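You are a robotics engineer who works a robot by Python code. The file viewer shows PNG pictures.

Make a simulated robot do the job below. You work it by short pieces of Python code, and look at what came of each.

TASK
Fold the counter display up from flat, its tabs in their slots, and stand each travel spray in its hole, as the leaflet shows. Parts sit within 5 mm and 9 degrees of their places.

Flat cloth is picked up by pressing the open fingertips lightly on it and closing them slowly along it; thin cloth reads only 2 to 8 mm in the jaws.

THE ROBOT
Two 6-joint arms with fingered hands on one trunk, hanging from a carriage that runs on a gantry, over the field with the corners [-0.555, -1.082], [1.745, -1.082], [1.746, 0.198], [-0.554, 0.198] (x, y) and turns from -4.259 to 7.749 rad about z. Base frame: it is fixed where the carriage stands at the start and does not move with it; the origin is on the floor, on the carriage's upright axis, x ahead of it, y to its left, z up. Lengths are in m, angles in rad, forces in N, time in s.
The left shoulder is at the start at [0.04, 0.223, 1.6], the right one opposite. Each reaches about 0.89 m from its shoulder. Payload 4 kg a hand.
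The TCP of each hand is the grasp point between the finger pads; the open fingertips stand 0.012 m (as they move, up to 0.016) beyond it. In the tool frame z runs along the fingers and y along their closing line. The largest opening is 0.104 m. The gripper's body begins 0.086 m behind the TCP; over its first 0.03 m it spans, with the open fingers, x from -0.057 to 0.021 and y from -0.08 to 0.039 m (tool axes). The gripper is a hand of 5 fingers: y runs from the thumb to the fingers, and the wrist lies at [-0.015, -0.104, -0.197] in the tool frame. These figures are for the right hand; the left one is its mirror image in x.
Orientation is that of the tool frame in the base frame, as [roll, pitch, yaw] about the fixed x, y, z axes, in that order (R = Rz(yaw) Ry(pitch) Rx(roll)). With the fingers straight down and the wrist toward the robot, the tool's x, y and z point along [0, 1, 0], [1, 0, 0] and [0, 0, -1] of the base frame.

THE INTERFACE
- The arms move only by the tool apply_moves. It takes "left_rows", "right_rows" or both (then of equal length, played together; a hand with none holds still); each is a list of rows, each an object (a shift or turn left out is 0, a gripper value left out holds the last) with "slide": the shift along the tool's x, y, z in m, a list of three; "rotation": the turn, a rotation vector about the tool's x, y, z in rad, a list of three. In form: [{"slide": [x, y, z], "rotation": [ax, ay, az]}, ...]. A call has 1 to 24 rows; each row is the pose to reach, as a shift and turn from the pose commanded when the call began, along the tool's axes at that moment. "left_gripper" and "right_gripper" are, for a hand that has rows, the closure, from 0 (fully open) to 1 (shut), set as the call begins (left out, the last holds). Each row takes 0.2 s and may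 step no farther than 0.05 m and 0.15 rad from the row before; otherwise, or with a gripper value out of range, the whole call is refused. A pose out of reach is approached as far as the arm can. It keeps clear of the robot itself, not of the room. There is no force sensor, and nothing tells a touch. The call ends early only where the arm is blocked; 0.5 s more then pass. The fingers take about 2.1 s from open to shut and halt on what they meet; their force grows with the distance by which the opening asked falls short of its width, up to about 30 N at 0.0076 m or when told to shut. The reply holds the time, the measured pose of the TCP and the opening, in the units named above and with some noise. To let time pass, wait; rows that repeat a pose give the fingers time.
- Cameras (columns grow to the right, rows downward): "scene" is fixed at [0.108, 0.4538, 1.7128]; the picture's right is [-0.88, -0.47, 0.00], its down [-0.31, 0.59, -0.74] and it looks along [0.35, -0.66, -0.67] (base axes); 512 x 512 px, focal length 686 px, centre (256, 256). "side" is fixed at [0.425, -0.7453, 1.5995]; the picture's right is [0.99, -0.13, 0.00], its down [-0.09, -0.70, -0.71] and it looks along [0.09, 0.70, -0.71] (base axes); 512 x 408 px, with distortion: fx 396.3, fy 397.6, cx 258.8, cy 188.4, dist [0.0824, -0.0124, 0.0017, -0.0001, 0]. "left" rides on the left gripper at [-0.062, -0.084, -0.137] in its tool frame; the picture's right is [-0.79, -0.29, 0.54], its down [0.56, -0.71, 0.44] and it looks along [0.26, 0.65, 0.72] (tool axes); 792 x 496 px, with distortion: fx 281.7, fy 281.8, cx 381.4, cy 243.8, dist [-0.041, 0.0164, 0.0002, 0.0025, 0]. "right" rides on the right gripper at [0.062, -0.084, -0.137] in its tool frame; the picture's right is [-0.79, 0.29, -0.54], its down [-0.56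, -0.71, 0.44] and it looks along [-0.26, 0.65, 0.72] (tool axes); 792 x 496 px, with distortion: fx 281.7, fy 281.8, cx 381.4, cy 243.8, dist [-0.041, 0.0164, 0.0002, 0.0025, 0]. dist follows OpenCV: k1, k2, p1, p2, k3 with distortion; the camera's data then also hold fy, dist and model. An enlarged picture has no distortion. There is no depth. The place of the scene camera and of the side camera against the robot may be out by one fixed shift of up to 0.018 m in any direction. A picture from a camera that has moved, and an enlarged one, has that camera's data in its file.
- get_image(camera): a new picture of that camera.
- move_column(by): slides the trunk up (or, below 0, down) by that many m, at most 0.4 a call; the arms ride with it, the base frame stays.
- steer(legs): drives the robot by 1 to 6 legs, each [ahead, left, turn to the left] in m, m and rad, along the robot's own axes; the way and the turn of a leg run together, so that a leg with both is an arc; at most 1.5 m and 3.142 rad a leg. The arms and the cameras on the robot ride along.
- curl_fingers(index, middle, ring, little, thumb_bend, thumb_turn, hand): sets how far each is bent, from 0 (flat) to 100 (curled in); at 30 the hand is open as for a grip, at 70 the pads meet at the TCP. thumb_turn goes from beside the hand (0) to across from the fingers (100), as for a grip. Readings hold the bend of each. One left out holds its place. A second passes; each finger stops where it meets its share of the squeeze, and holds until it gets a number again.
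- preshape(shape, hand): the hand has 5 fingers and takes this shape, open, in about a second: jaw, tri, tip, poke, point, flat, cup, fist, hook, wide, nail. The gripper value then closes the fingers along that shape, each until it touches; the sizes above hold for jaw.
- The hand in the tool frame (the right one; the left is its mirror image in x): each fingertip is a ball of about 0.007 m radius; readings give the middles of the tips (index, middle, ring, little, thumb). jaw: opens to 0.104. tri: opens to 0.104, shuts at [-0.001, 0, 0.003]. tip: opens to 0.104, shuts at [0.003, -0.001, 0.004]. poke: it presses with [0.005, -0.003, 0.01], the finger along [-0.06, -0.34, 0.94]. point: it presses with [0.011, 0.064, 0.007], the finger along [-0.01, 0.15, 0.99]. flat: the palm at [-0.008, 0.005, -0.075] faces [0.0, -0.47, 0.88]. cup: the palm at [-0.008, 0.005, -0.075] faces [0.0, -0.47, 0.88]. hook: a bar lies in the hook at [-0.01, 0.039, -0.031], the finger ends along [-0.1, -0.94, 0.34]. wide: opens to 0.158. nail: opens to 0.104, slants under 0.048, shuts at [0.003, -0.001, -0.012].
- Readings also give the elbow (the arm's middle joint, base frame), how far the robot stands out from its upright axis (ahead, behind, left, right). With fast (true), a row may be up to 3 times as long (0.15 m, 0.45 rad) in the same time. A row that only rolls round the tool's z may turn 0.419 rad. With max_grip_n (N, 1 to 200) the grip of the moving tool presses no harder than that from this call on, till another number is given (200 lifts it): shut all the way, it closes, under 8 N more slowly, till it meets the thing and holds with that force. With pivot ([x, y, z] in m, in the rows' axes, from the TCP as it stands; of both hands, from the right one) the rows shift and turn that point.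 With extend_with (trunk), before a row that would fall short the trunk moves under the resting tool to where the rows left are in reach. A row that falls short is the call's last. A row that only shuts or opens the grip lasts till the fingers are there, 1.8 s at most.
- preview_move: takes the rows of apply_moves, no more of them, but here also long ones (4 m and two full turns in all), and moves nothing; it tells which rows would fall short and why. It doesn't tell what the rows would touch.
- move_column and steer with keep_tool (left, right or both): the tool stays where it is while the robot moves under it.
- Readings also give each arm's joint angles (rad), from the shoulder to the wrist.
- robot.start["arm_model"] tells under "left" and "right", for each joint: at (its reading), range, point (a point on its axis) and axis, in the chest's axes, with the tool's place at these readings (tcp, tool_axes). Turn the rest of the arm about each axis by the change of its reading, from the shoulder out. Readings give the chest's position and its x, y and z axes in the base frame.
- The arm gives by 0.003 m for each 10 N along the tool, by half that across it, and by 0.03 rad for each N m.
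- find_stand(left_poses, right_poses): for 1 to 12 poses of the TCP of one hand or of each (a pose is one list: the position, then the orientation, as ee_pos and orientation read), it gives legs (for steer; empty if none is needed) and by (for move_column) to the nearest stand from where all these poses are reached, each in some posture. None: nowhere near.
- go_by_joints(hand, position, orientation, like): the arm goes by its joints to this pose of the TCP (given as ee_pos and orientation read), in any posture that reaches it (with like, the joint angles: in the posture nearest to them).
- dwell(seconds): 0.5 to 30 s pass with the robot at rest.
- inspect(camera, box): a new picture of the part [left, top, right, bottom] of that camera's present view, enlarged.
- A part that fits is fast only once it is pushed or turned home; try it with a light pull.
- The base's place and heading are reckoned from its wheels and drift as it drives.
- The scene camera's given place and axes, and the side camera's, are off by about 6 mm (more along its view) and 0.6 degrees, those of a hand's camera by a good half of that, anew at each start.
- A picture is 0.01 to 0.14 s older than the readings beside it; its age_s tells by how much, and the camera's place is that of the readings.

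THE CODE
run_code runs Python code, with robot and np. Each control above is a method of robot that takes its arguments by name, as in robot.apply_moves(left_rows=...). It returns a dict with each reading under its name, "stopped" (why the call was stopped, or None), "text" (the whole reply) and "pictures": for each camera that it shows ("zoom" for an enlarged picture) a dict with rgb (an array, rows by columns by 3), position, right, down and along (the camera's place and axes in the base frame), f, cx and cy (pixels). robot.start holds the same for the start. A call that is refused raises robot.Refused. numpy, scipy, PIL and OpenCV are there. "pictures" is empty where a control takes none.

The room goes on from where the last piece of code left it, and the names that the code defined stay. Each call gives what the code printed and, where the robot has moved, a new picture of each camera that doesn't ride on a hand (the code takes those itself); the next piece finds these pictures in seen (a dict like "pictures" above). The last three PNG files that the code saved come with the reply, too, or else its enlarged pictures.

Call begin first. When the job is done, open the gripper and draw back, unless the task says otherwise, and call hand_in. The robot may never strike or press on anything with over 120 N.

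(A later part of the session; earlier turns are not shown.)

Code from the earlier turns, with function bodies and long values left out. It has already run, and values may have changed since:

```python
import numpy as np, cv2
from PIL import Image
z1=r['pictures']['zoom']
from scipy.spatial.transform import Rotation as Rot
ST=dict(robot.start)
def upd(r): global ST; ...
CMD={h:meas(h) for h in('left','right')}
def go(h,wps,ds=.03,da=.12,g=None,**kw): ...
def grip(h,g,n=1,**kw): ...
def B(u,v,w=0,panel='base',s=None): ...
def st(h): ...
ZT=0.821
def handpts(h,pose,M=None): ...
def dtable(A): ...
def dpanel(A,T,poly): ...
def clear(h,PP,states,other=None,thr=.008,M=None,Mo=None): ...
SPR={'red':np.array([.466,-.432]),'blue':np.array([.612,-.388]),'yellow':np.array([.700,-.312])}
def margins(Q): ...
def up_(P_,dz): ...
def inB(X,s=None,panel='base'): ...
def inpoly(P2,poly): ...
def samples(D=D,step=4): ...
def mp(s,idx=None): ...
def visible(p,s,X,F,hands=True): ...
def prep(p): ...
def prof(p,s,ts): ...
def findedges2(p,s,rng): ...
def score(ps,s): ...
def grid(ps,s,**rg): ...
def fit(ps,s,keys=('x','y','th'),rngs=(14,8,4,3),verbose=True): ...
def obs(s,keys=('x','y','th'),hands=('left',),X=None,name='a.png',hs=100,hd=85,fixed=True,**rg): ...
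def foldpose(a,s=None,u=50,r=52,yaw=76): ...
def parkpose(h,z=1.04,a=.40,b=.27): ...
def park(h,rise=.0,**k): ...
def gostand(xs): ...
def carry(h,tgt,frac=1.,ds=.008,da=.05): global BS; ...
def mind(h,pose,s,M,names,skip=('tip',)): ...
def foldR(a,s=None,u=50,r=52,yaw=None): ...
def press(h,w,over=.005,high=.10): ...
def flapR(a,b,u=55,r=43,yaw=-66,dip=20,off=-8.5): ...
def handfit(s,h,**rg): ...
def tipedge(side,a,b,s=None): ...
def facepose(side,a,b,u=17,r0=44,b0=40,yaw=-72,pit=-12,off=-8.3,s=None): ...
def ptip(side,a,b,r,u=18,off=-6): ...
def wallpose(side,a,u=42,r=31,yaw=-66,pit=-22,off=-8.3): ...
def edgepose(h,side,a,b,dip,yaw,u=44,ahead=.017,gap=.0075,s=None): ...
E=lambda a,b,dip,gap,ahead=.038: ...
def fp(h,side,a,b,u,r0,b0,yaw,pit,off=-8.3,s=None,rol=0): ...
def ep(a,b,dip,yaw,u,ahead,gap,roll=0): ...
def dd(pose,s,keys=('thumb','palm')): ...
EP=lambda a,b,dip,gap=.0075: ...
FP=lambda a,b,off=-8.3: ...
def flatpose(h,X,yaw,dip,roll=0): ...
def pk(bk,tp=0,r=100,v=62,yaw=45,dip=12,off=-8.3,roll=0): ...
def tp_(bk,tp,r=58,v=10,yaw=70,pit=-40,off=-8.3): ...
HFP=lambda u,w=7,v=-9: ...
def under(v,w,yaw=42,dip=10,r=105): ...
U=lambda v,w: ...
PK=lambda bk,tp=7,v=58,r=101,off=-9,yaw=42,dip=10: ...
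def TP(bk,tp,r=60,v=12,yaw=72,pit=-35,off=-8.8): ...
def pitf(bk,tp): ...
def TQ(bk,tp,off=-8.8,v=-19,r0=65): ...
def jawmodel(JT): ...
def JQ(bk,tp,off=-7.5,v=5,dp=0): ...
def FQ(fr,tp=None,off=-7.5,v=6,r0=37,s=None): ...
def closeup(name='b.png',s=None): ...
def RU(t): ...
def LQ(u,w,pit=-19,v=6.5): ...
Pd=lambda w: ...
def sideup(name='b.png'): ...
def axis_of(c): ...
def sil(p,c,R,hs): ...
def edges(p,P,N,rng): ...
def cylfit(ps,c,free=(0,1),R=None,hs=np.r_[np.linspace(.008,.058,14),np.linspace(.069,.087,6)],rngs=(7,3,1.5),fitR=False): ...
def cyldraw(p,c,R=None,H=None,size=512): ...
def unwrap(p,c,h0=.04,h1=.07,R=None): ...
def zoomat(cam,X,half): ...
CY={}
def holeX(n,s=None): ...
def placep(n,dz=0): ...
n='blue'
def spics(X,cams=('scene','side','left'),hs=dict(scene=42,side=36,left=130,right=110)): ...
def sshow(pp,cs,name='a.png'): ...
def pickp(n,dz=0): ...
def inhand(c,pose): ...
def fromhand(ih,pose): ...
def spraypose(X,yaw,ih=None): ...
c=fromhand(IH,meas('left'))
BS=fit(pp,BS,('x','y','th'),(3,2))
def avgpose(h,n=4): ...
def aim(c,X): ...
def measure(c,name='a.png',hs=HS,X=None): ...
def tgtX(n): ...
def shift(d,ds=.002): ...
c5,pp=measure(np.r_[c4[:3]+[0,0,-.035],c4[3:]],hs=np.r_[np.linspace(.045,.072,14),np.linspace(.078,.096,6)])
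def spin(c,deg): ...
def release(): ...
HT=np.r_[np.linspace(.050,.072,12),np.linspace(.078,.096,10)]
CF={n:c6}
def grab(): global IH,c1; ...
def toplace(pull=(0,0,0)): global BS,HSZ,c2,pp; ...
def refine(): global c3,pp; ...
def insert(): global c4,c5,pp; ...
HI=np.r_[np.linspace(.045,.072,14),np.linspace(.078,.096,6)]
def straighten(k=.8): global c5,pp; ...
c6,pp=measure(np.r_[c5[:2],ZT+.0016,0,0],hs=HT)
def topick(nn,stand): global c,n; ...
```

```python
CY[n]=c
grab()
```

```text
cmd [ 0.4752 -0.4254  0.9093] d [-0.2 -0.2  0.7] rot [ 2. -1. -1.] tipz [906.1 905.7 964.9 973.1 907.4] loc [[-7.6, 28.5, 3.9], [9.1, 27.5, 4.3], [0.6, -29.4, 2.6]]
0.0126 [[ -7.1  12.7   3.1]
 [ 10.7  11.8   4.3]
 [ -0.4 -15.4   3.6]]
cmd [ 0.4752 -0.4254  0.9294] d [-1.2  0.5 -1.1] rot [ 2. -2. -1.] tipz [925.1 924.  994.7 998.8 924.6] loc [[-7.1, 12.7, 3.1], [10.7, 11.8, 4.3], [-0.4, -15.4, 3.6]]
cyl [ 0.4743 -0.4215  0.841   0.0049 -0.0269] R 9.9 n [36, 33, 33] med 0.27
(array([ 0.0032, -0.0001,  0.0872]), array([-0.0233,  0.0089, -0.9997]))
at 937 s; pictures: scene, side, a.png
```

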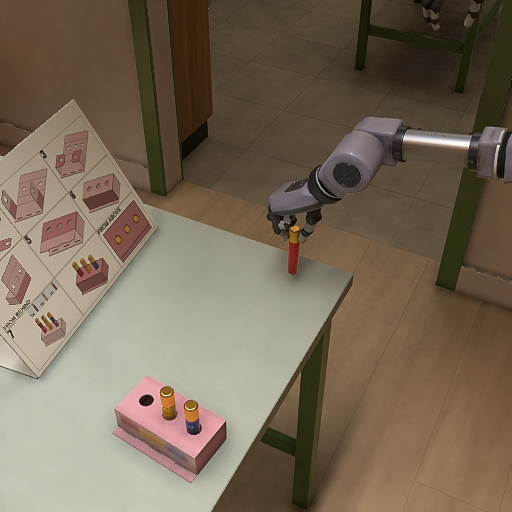

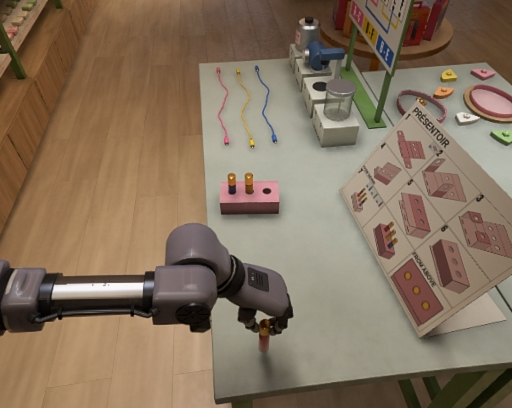

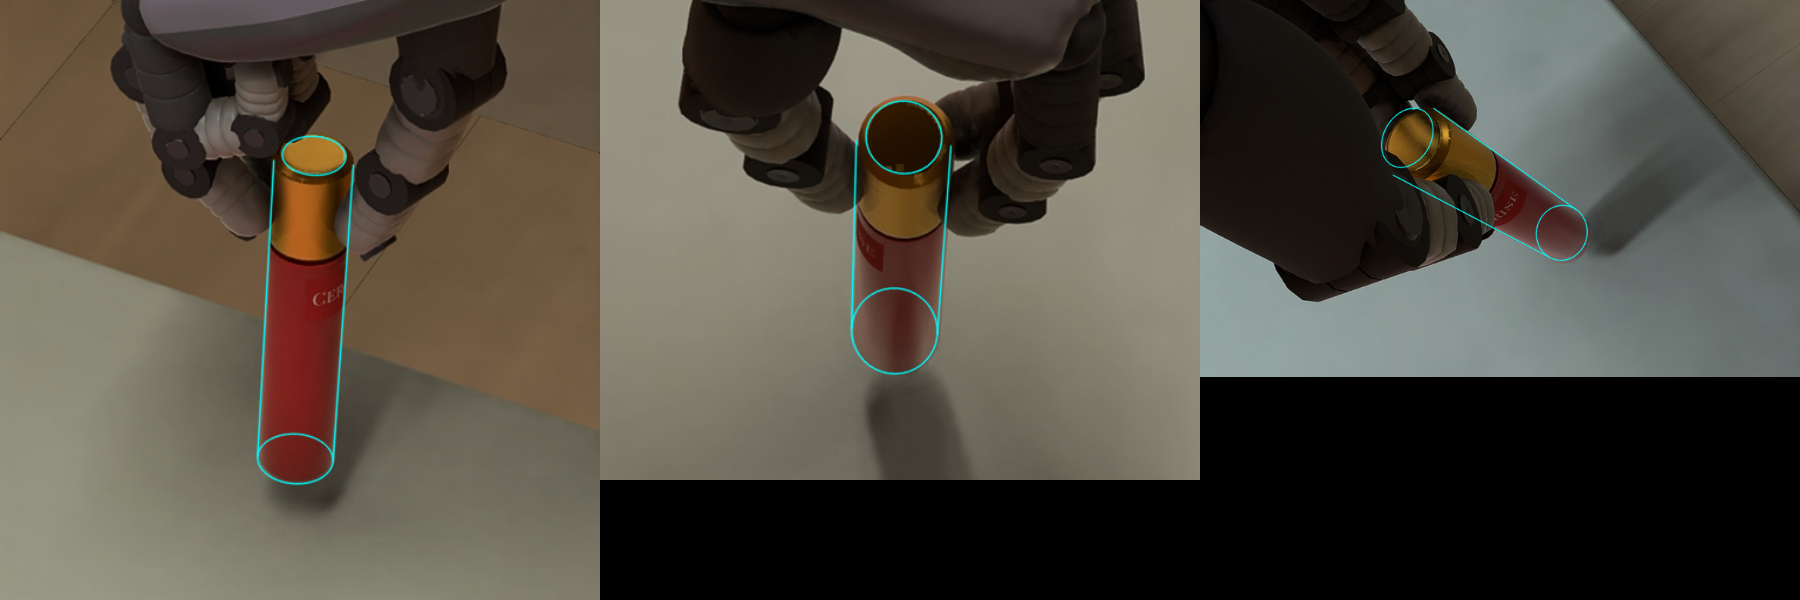

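```python
toplace()
refine()
```

```text
robot [-0.0294, -0.0484, -0.481] [-0.0291, -0.0496, 1.5575] [0.8872, -0.4615, 0.0] 
0.0133
cmd [ 0.5358 -0.0341  0.9856] d [ 0.  -0.6  0.7] rot [ 5. -2. -2.] tipz [ 981.9  982.3 1052.1 1055.9  983.6] loc [[-6.7, 13.5, 4.6], [9.1, 11.7, 3.8], [0.1, -15.4, 2.7]]
cyl [ 0.5341 -0.0347  0.899   0.032  -0.0074] R 9.9 n [31, 32, 34, 36] med 0.32
{'x': 0.4885, 'y': -0.0652, 'z': 0.8223, 'th': 84.2, 'wL': 93.9, 'fL': 89.2, 'wR': 88.9, 'fR': 85.4, 'back': 87.9, 'top': 93.2, 'front': 88.0} n [103, 220, 149, 114] med 1.37
cyl [ 0.5343 -0.0349  0.899   0.0288 -0.0046] R 9.9 n [30, 31, 31, 34] med 0.25
foot-hole mm [-2.6 -0.7 31. ] axis at top plane [-3.5 -0.6] tilt deg [ 1.6 -0.3]
cyl [ 0.5366 -0.034   0.872   0.0135  0.0028] R 9.9 n [34, 22, 31, 36] med 0.19
foot-hole mm [-0.2  0.1  4. ] axis at top plane [-0.3  0.1] tilt deg [0.8 0.2]
at 952 s; pictures: scene, side, a.png, b.png
```

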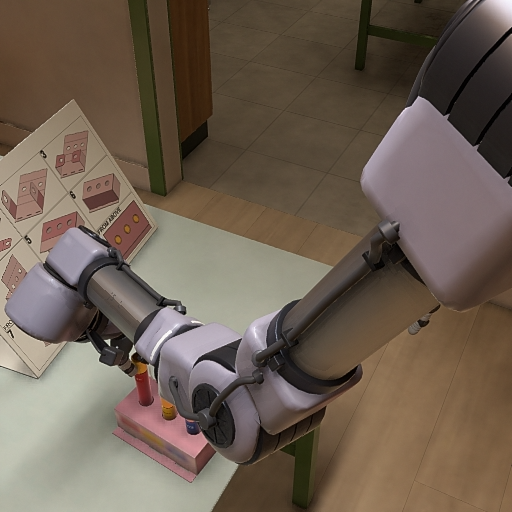

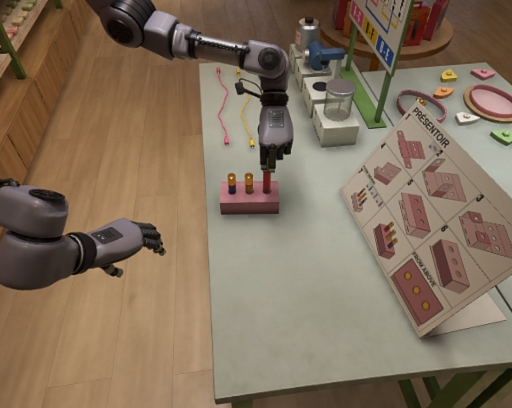

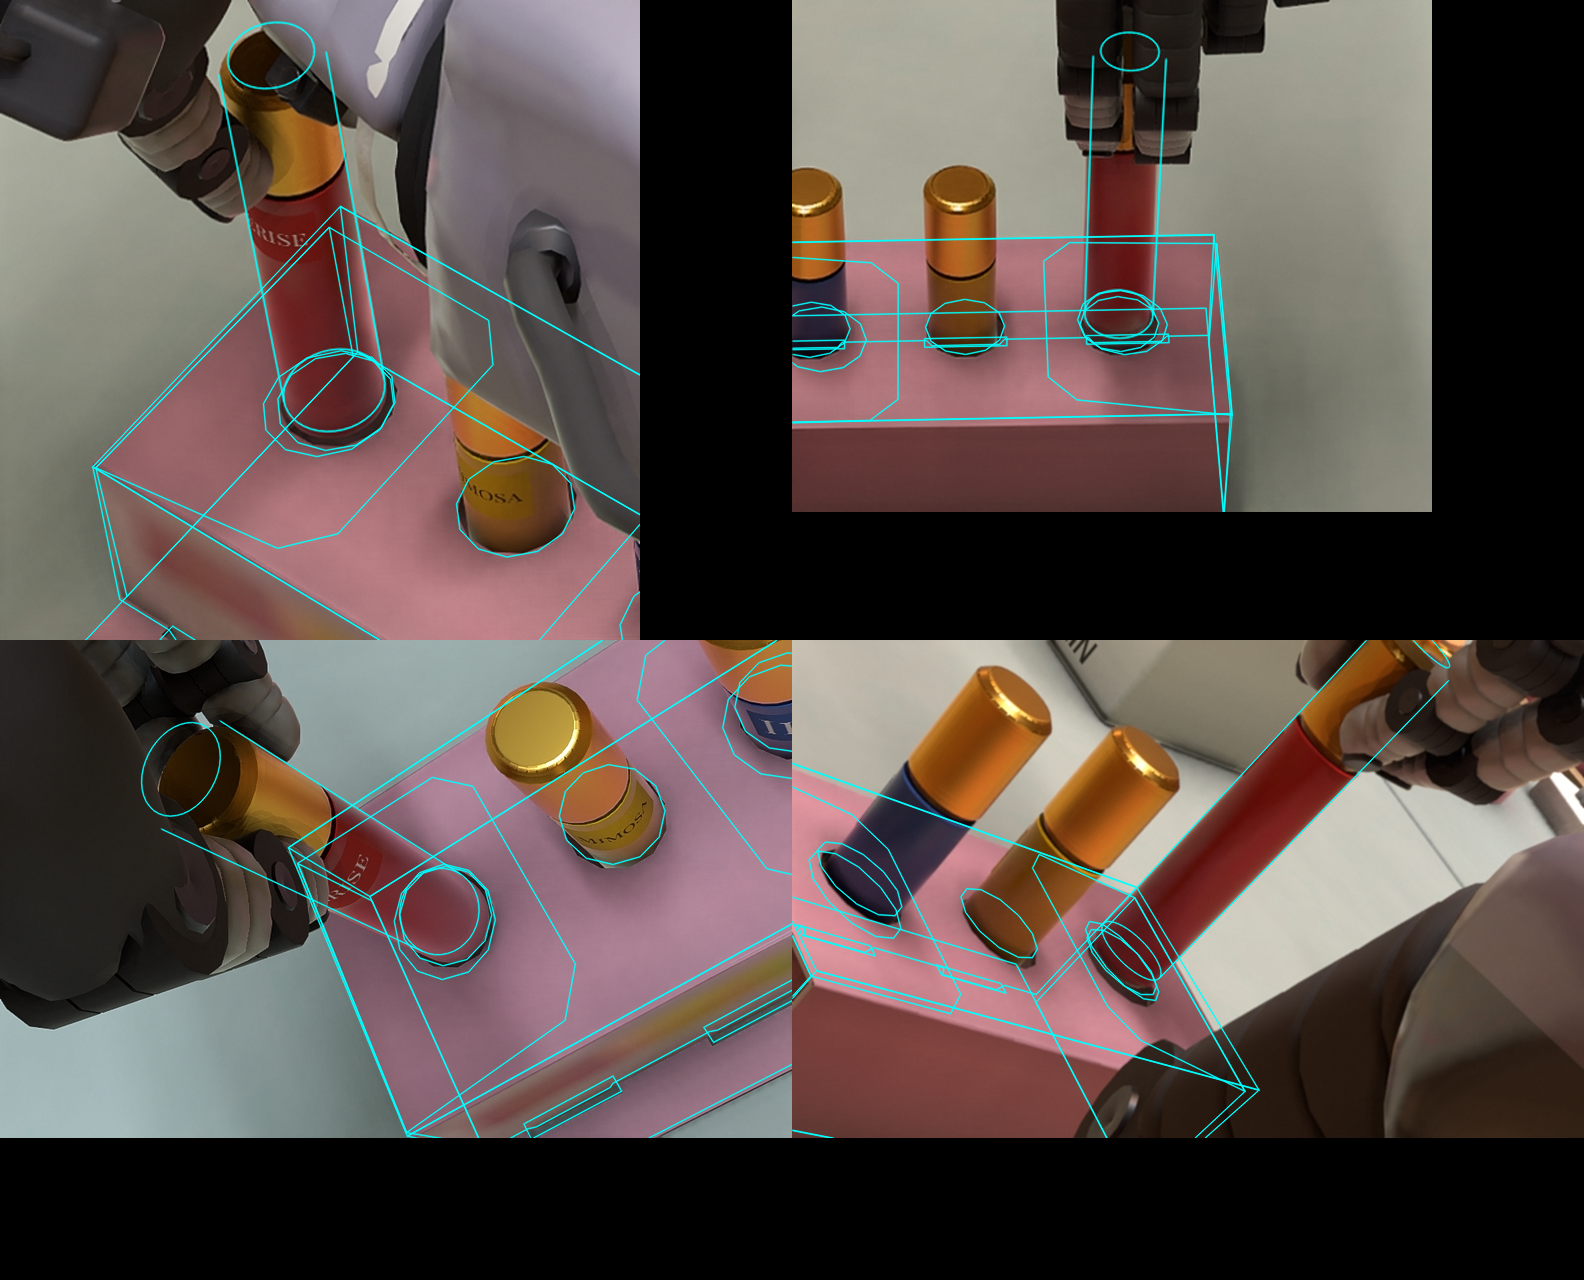

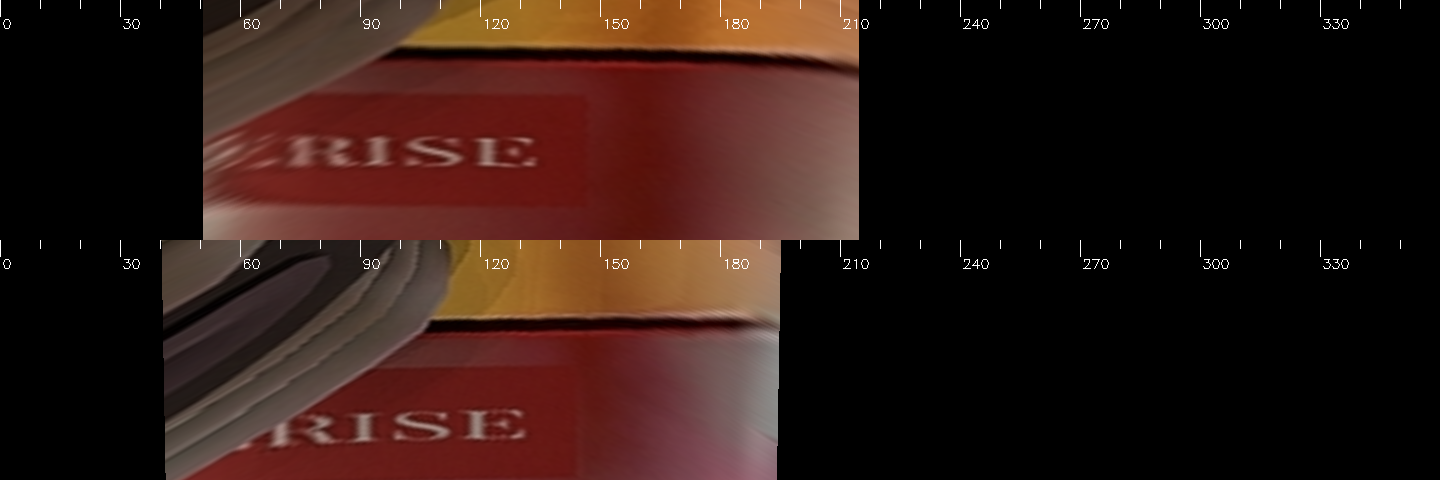

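```python
print(CMD['left'][0])
shift([0,0,.002]);upd(robot.dwell(seconds=.5));c3,pp=measure(np.r_[tgtX(n)+[0,0,.004],0,0],name=None)
insert();print(CMD['left'][0])
```

```text
[ 0.5359 -0.033   0.9586]
cyl [ 0.5363 -0.0339  0.872   0.0091  0.0015] R 9.9 n [33, 29, 32, 36] med 0.19
foot-hole mm [-0.6  0.3  4. ] axis at top plane [-0.6  0.3] tilt deg [0.5 0.1]
cmd [ 0.5362 -0.0331  0.9486] d [ 0.3  0.2 -1.3] rot [1. 4. 0.] tipz [ 942.8  943.6 1013.7 1017.8  944.8] loc [[-6.7, 13.5, 4.6], [9.1, 11.7, 3.8], [-1.2, -15.5, 2.4]]
cyl [ 0.5377 -0.034   0.86   -0.0026 -0.0018] R 9.9 n [28, 23, 28, 32] med 0.2
foot-hole mm [ 0.8  0.2 -8. ] axis at top plane [0.8 0.1] tilt deg [-0.1 -0.1]
box moved 0.00026283025872802786 dz -0.0012925400411575305
cmd [ 0.5362 -0.0331  0.9146] d [ 0.4  0.5 -0.3] rot [ 1. -2. -4.] tipz [909.7 910.7 980.9 985.1 911.9] loc [[-6.7, 13.5, 4.6], [9.1, 11.7, 3.8], [-0.3, -14.3, 2.3]]
cyl [ 0.5368 -0.0316  0.826   0.0009 -0.0331] R 9.9 n [32, 15, 29, 35] med 0.23
foot-hole mm [ -0.    2.5 -42. ] axis at top plane [0.  1.1] tilt deg [ 0.1 -1.9]
[ 0.5362 -0.0331  0.9146]
at 960 s; pictures: scene, side, b.png, a.png
```

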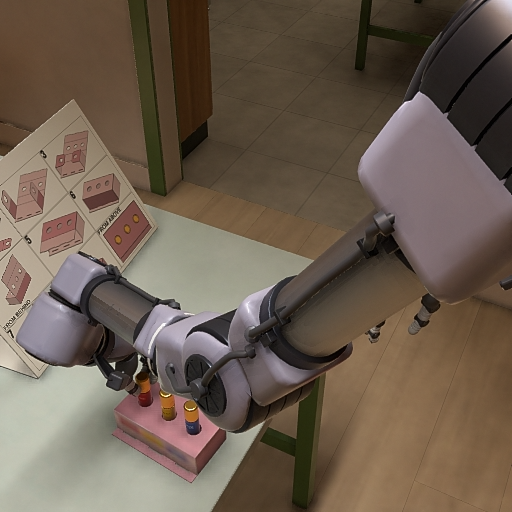

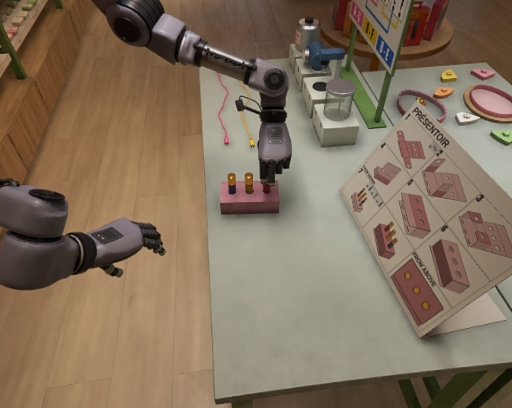

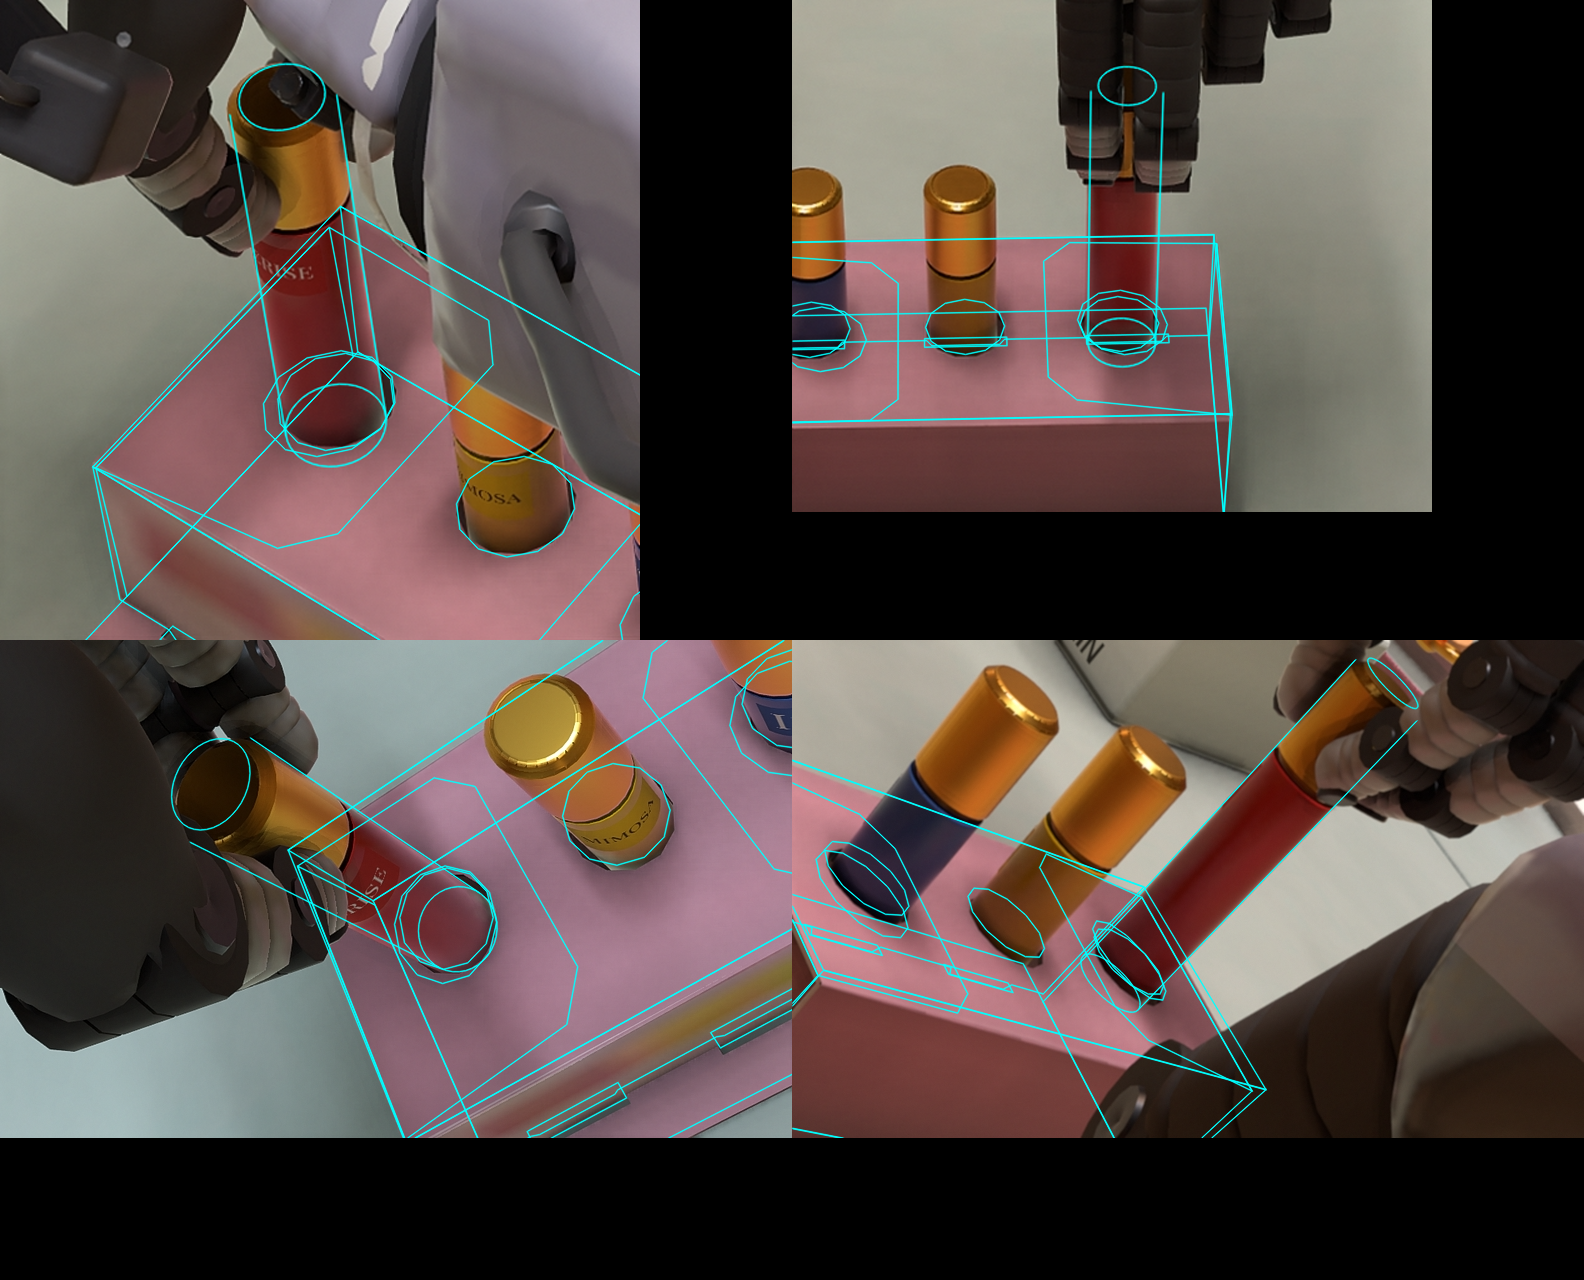

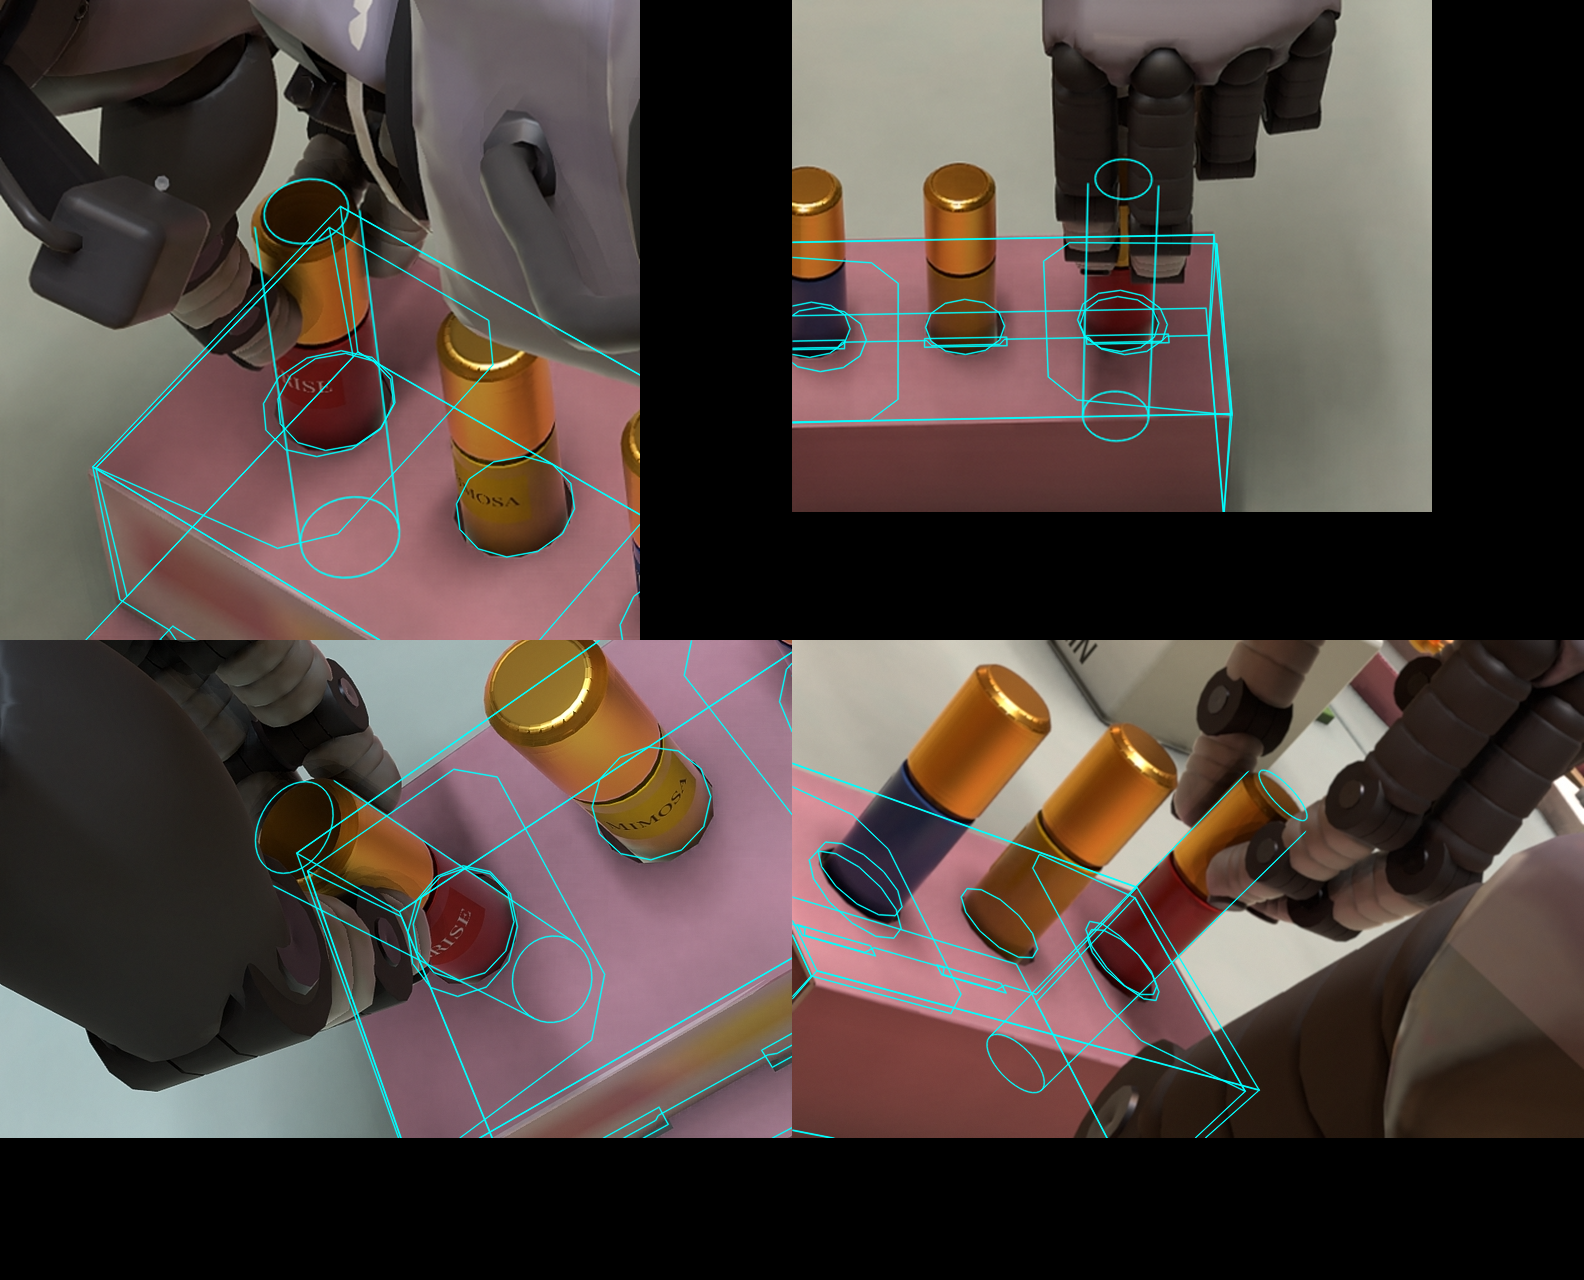

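```python
BS=fit(pp[:2],BS,('x','y','th'),(3,2))
straighten(.7)
```

```text
{'x': 0.4889, 'y': -0.0653, 'z': 0.8223, 'th': 84.8, 'wL': 93.9, 'fL': 89.2, 'wR': 88.9, 'fR': 85.4, 'back': 87.9, 'top': 93.2, 'front': 88.0} n [58, 120] med 0.82
cmd [ 0.5363 -0.0326  0.9146] d [-0.9 -0.5 -0.1] rot [-2.  3. -2.] tipz [910.3 911.1 980.9 985.  911.7] loc [[-6.7, 13.5, 4.6], [9.1, 11.7, 3.8], [-0.3, -14.3, 2.3]]
cyl [ 0.5368 -0.0333  0.826   0.0098 -0.0029] R 9.9 n [31, 16, 34, 35] med 0.17
foot-hole mm [ -0.2   0.4 -42. ] axis at top plane [0.2 0.3] tilt deg [ 0.6 -0.2]
at 961 s; pictures: scene, side, a.png
```

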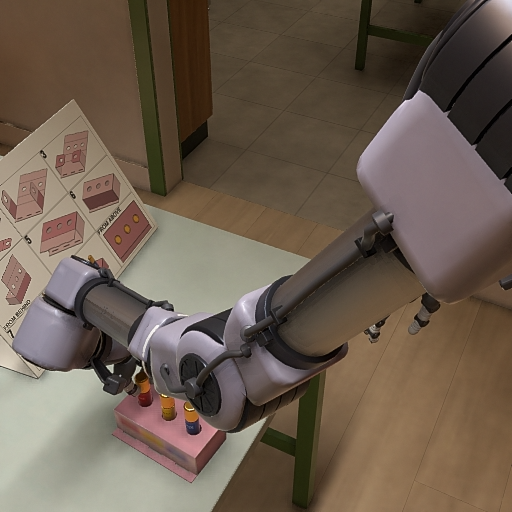

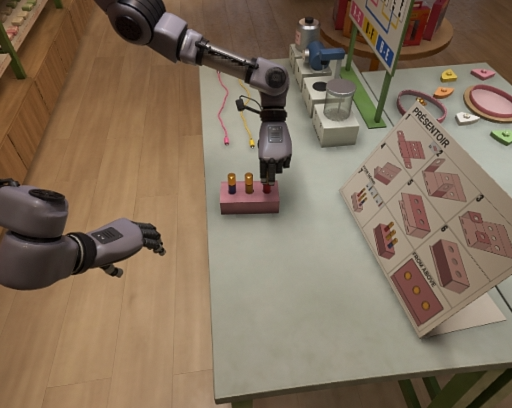

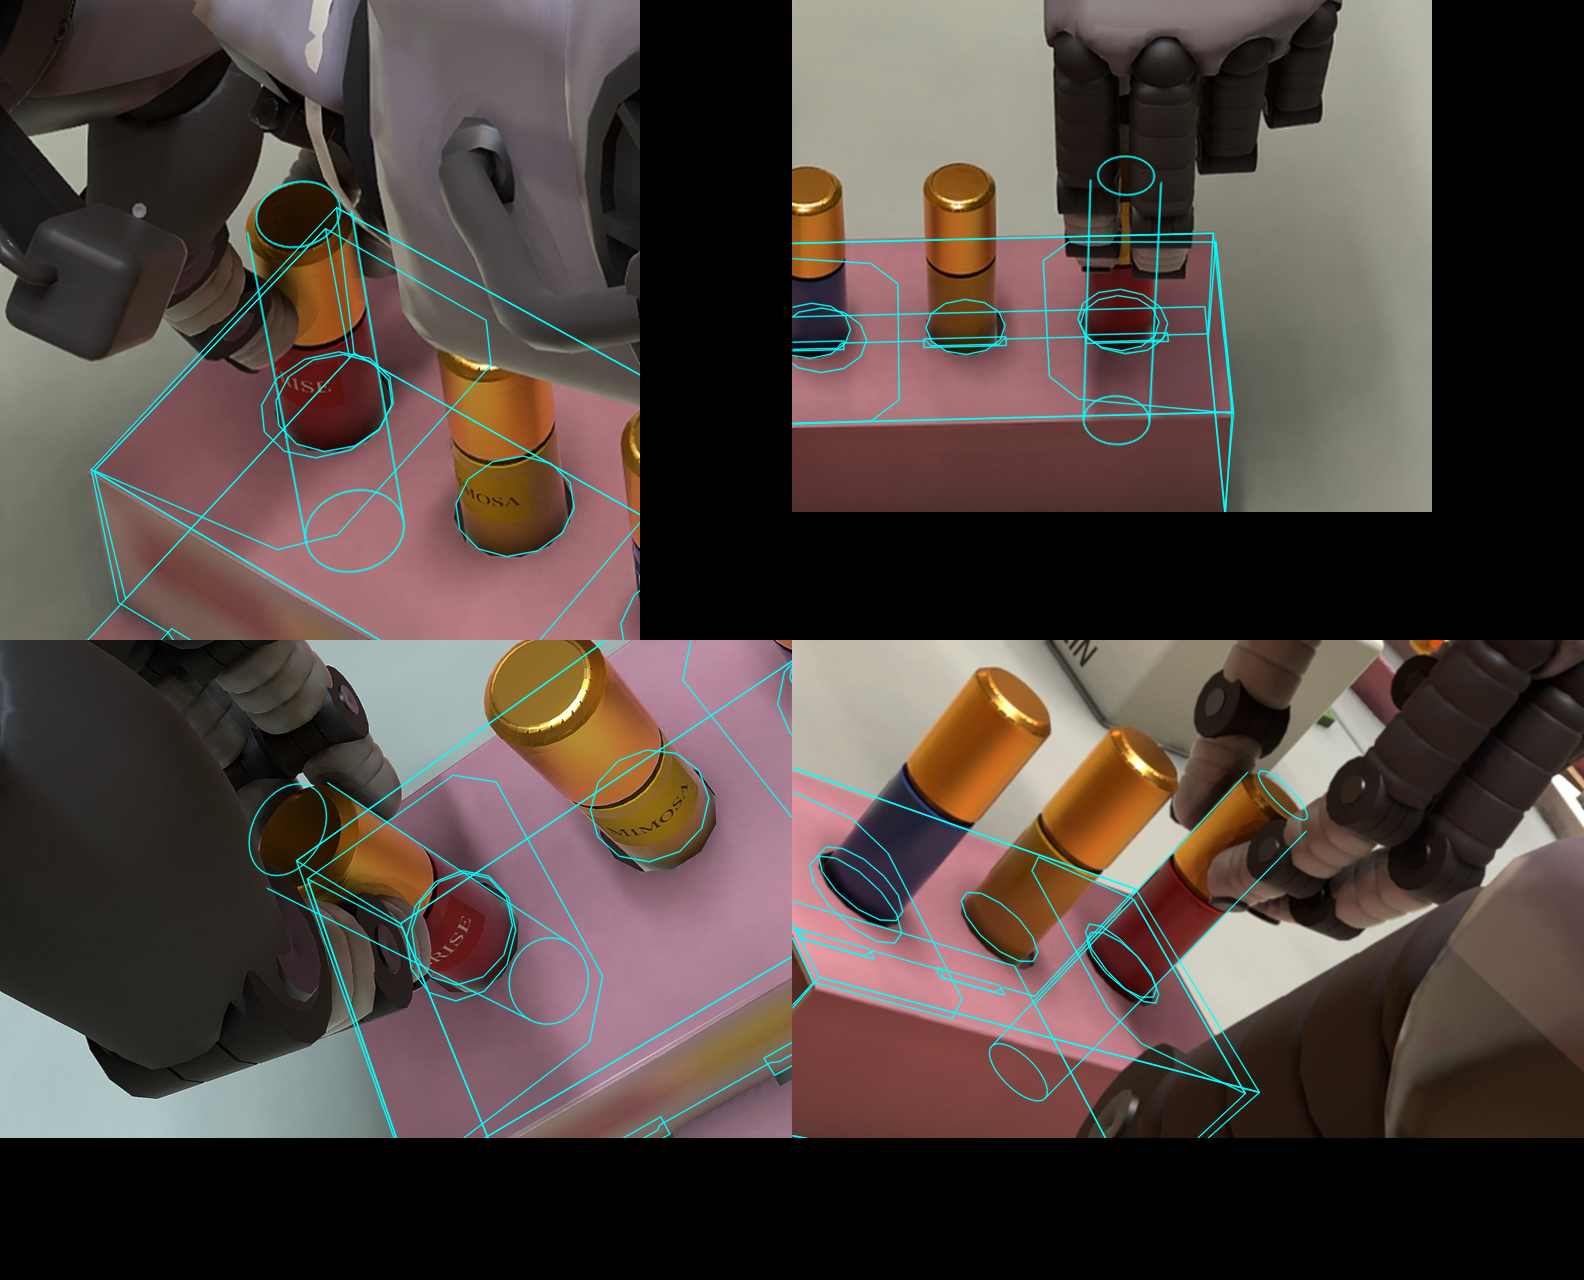

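```python
import inspect as _i
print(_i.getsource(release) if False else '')
shift([0,0,-.0035],ds=.0012)
robot.dwell(seconds=.5)
release()
c6,pp=measure(np.r_[c5[:2],ZT+.0016,0,0],hs=HT)
print(c6, holeX('red'))
```

```text
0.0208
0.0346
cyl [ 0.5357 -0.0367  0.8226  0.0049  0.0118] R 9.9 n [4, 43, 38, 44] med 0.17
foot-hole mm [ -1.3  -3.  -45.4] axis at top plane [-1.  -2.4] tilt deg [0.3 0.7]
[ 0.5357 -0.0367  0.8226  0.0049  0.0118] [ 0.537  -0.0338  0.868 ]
at 970 s; pictures: scene, side, a.png
```

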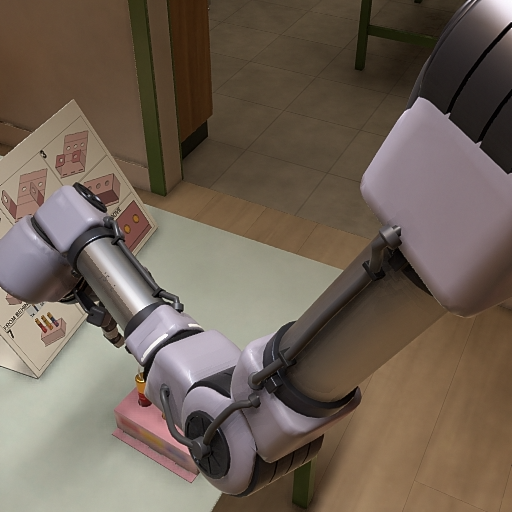

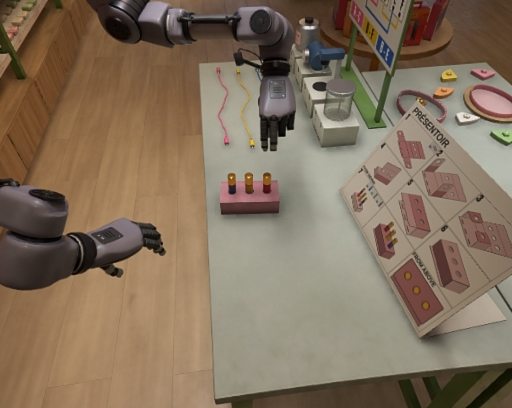

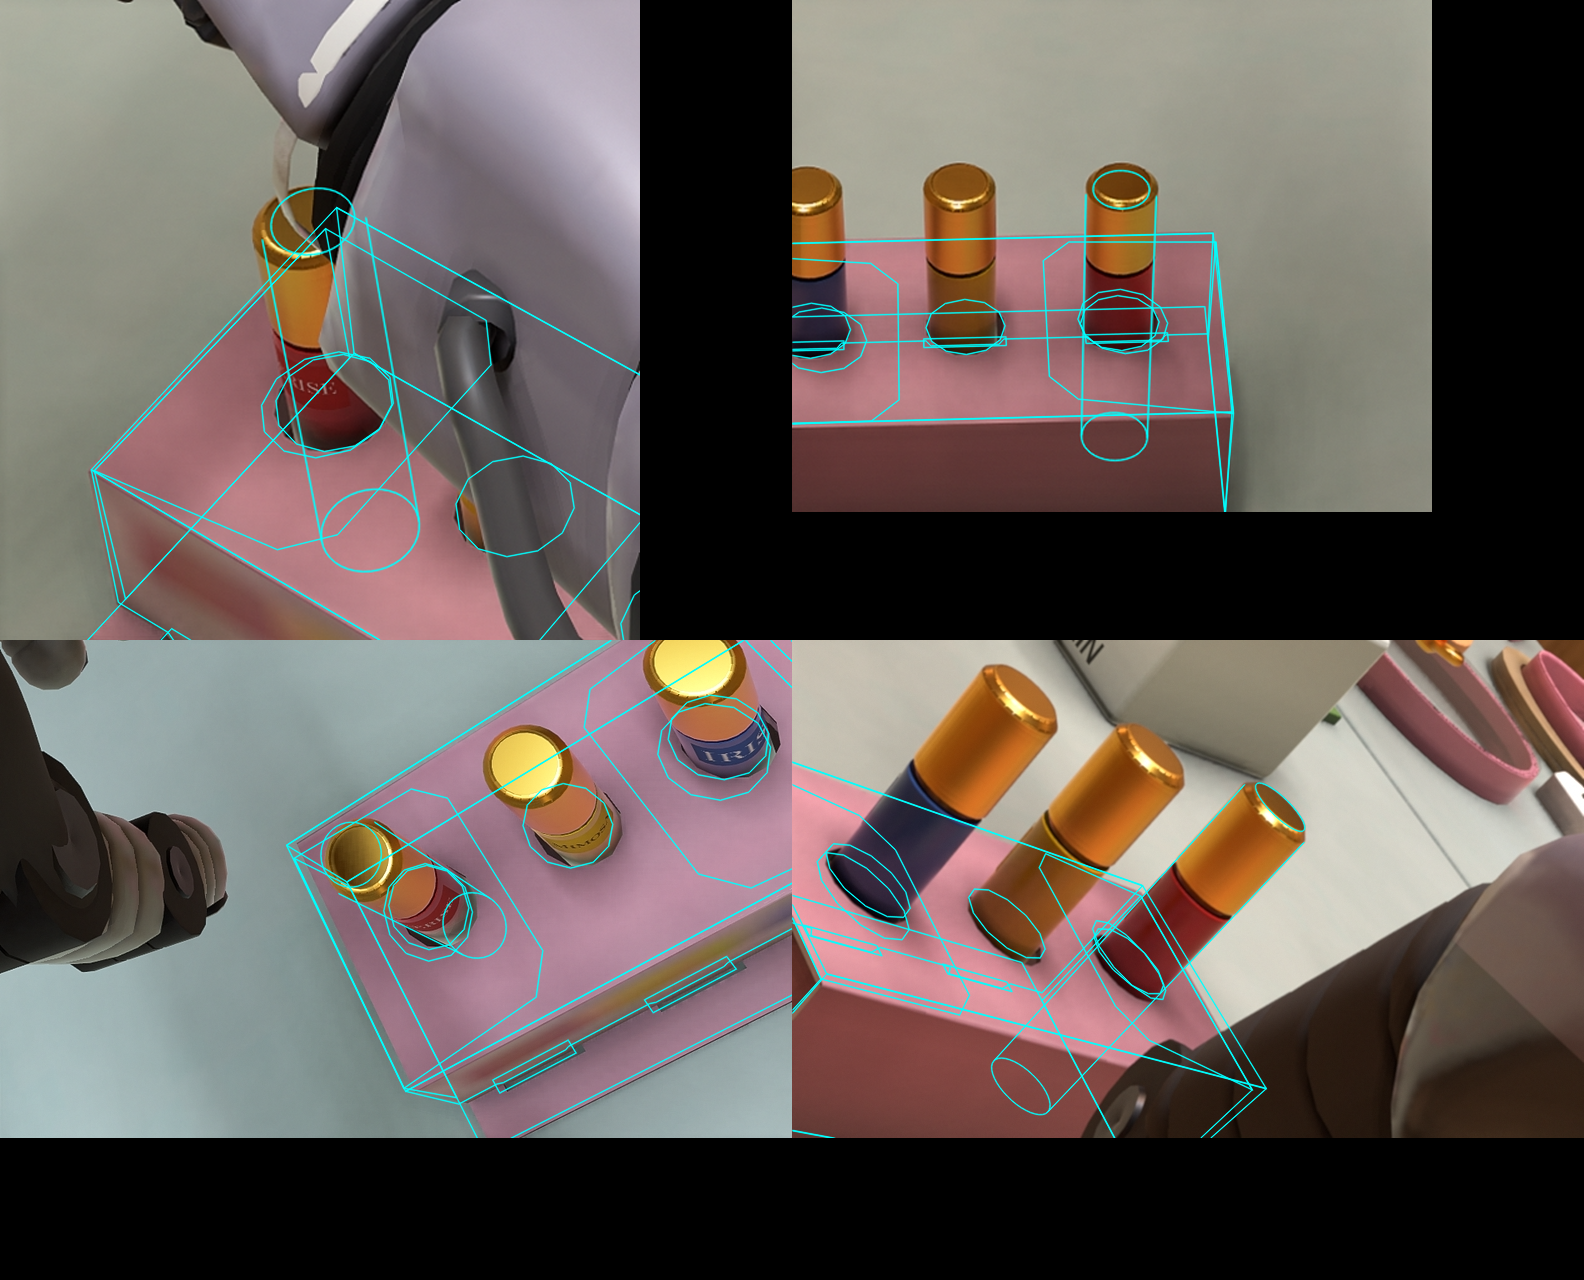

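```python
CF['red']=c6
park('left',z=1.12)
grip('left',0,n=8)
st()
robot.dwell(seconds=3)
z1=zoomat('scene',B(45,0,45),.13)
z2=zoomat('side',B(45,0,45),.13)
print(type(z1))
```

```text
Traceback (most recent call last):
  File "code173", line 4, in <module>
    st()
    ~~^^
TypeError: st() missing 1 required positional argument: 'h'
at 978 s; pictures: scene, side
```

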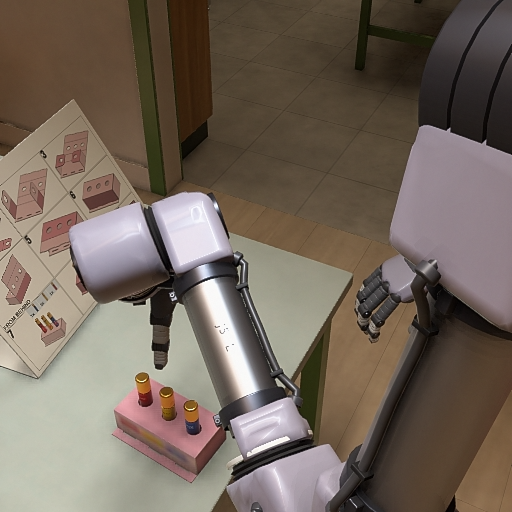

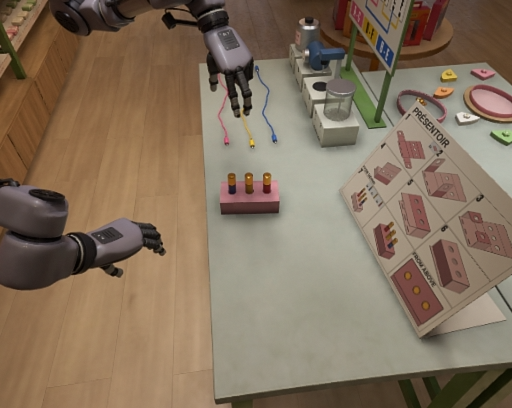

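```python
st('left');st('right')
from PIL import Image
def Z(cam,box):
    return robot.inspect(camera=cam,box=box)['pictures']['zoom']['rgb']
a=Z('scene',[100,360,235,495]); b=Z('side',[205,150,295,230]); c=Z('side',[335,150,465,340]); d=Z('scene',[0,270,90,380])
for i,x in enumerate([a,b,c,d]): print(x.shape)
H=max(a.shape[0],b.shape[0]); 
def cat(xs):
    H=max(x.shape[0] for x in xs)
    return np.hstack([np.pad(x,((0,H-x.shape[0]),(0,0),(0,0))) for x in xs])
Image.fromarray(cat([a,b])).save('f1.png'); Image.fromarray(cat([c,d])).save('f2.png')
```

```text
cmd [0.4508 0.0053 1.1206] d [ 0.6 -0.1  0.8] rot [-4. -2.  2.] tipz [1118.2 1118.  1176.7 1183.4 1119.4] loc [[-10.3, 56.7, 3.5], [10.0, 58.6, 3.7], [0.2, -59.2, 1.7]]
cmd [ 0.2397 -0.2607  0.9509] d [-0.4 -1.2  2. ] rot [ 1. -2.  3.] tipz [956.2 956.  960.8 972.4 942.5] loc [[9.1, 34.2, 4.0], [-10.1, 35.8, 4.6], [0.4, -36.8, 2.7]]
(512, 512, 3)
(410, 512, 3)
(410, 512, 3)
(512, 512, 3)
at 978 s; pictures: f1.png, f2.png
```

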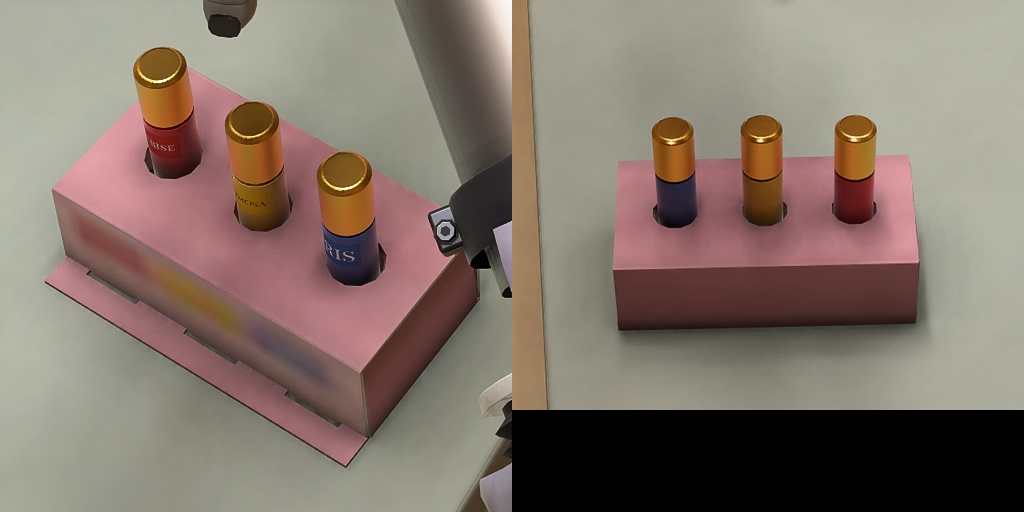

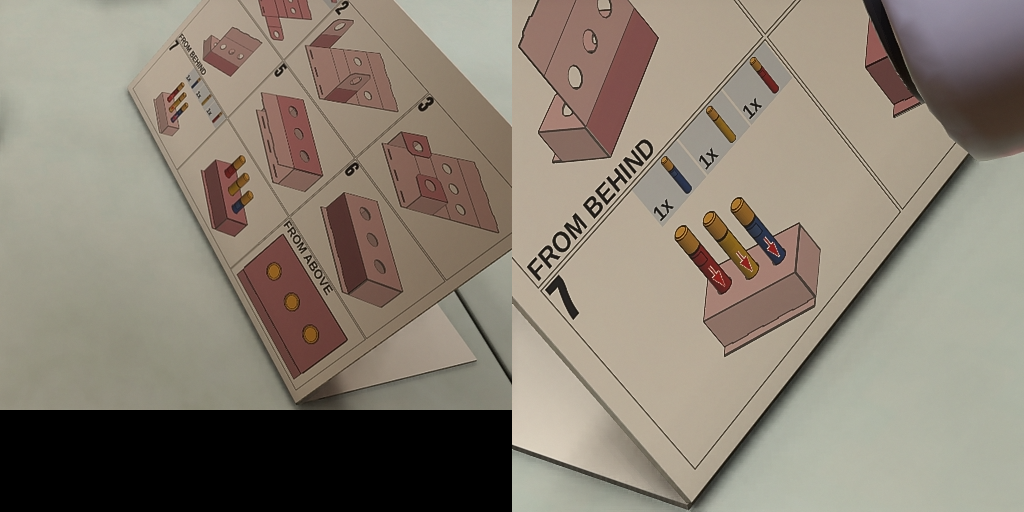

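```python
print(BS)
old=dict(BS) if isinstance(BS,dict) else None
try:
    r=obs(BS,keys=('back','top','front'),hands=(),X=B(45,0,25))
    print(r if not isinstance(r,tuple) else r[0])
except Exception as e:
    import traceback; traceback.print_exc()
```

```text
{'x': 0.48891303243005224, 'y': -0.06530532758551494, 'z': 0.8223, 'th': 84.75097210730758, 'wL': 93.88496632407184, 'fL': 89.2304142732712, 'rol': 0, 'pit': 0, 'wR': 88.9058093177708, 'fR': 85.39071927762964, 'back': 87.92632820918624, 'top': 93.24106169077669, 'front': 88.03916727598472}
{'x': 0.4887, 'y': -0.0644, 'z': 0.8223, 'th': 84.6, 'wL': 93.9, 'fL': 89.2, 'wR': 88.9, 'fR': 85.4, 'back': 87.8, 'top': 93.3, 'front': 88.0} n [259, 231] med 0.42
{'x': 0.48870492433063123, 'y': -0.06436144812161534, 'z': 0.8223, 'th': 84.62597015761058, 'wL': 93.88496632407184, 'fL': 89.2304142732712, 'rol': 0, 'pit': 0, 'wR': 88.9058093177708, 'fR': 85.39071927762964, 'back': 87.77620035915483, 'top': 93.32789848046363, 'front': 88.03458963789657}
at 978 s; pictures: a.png
```

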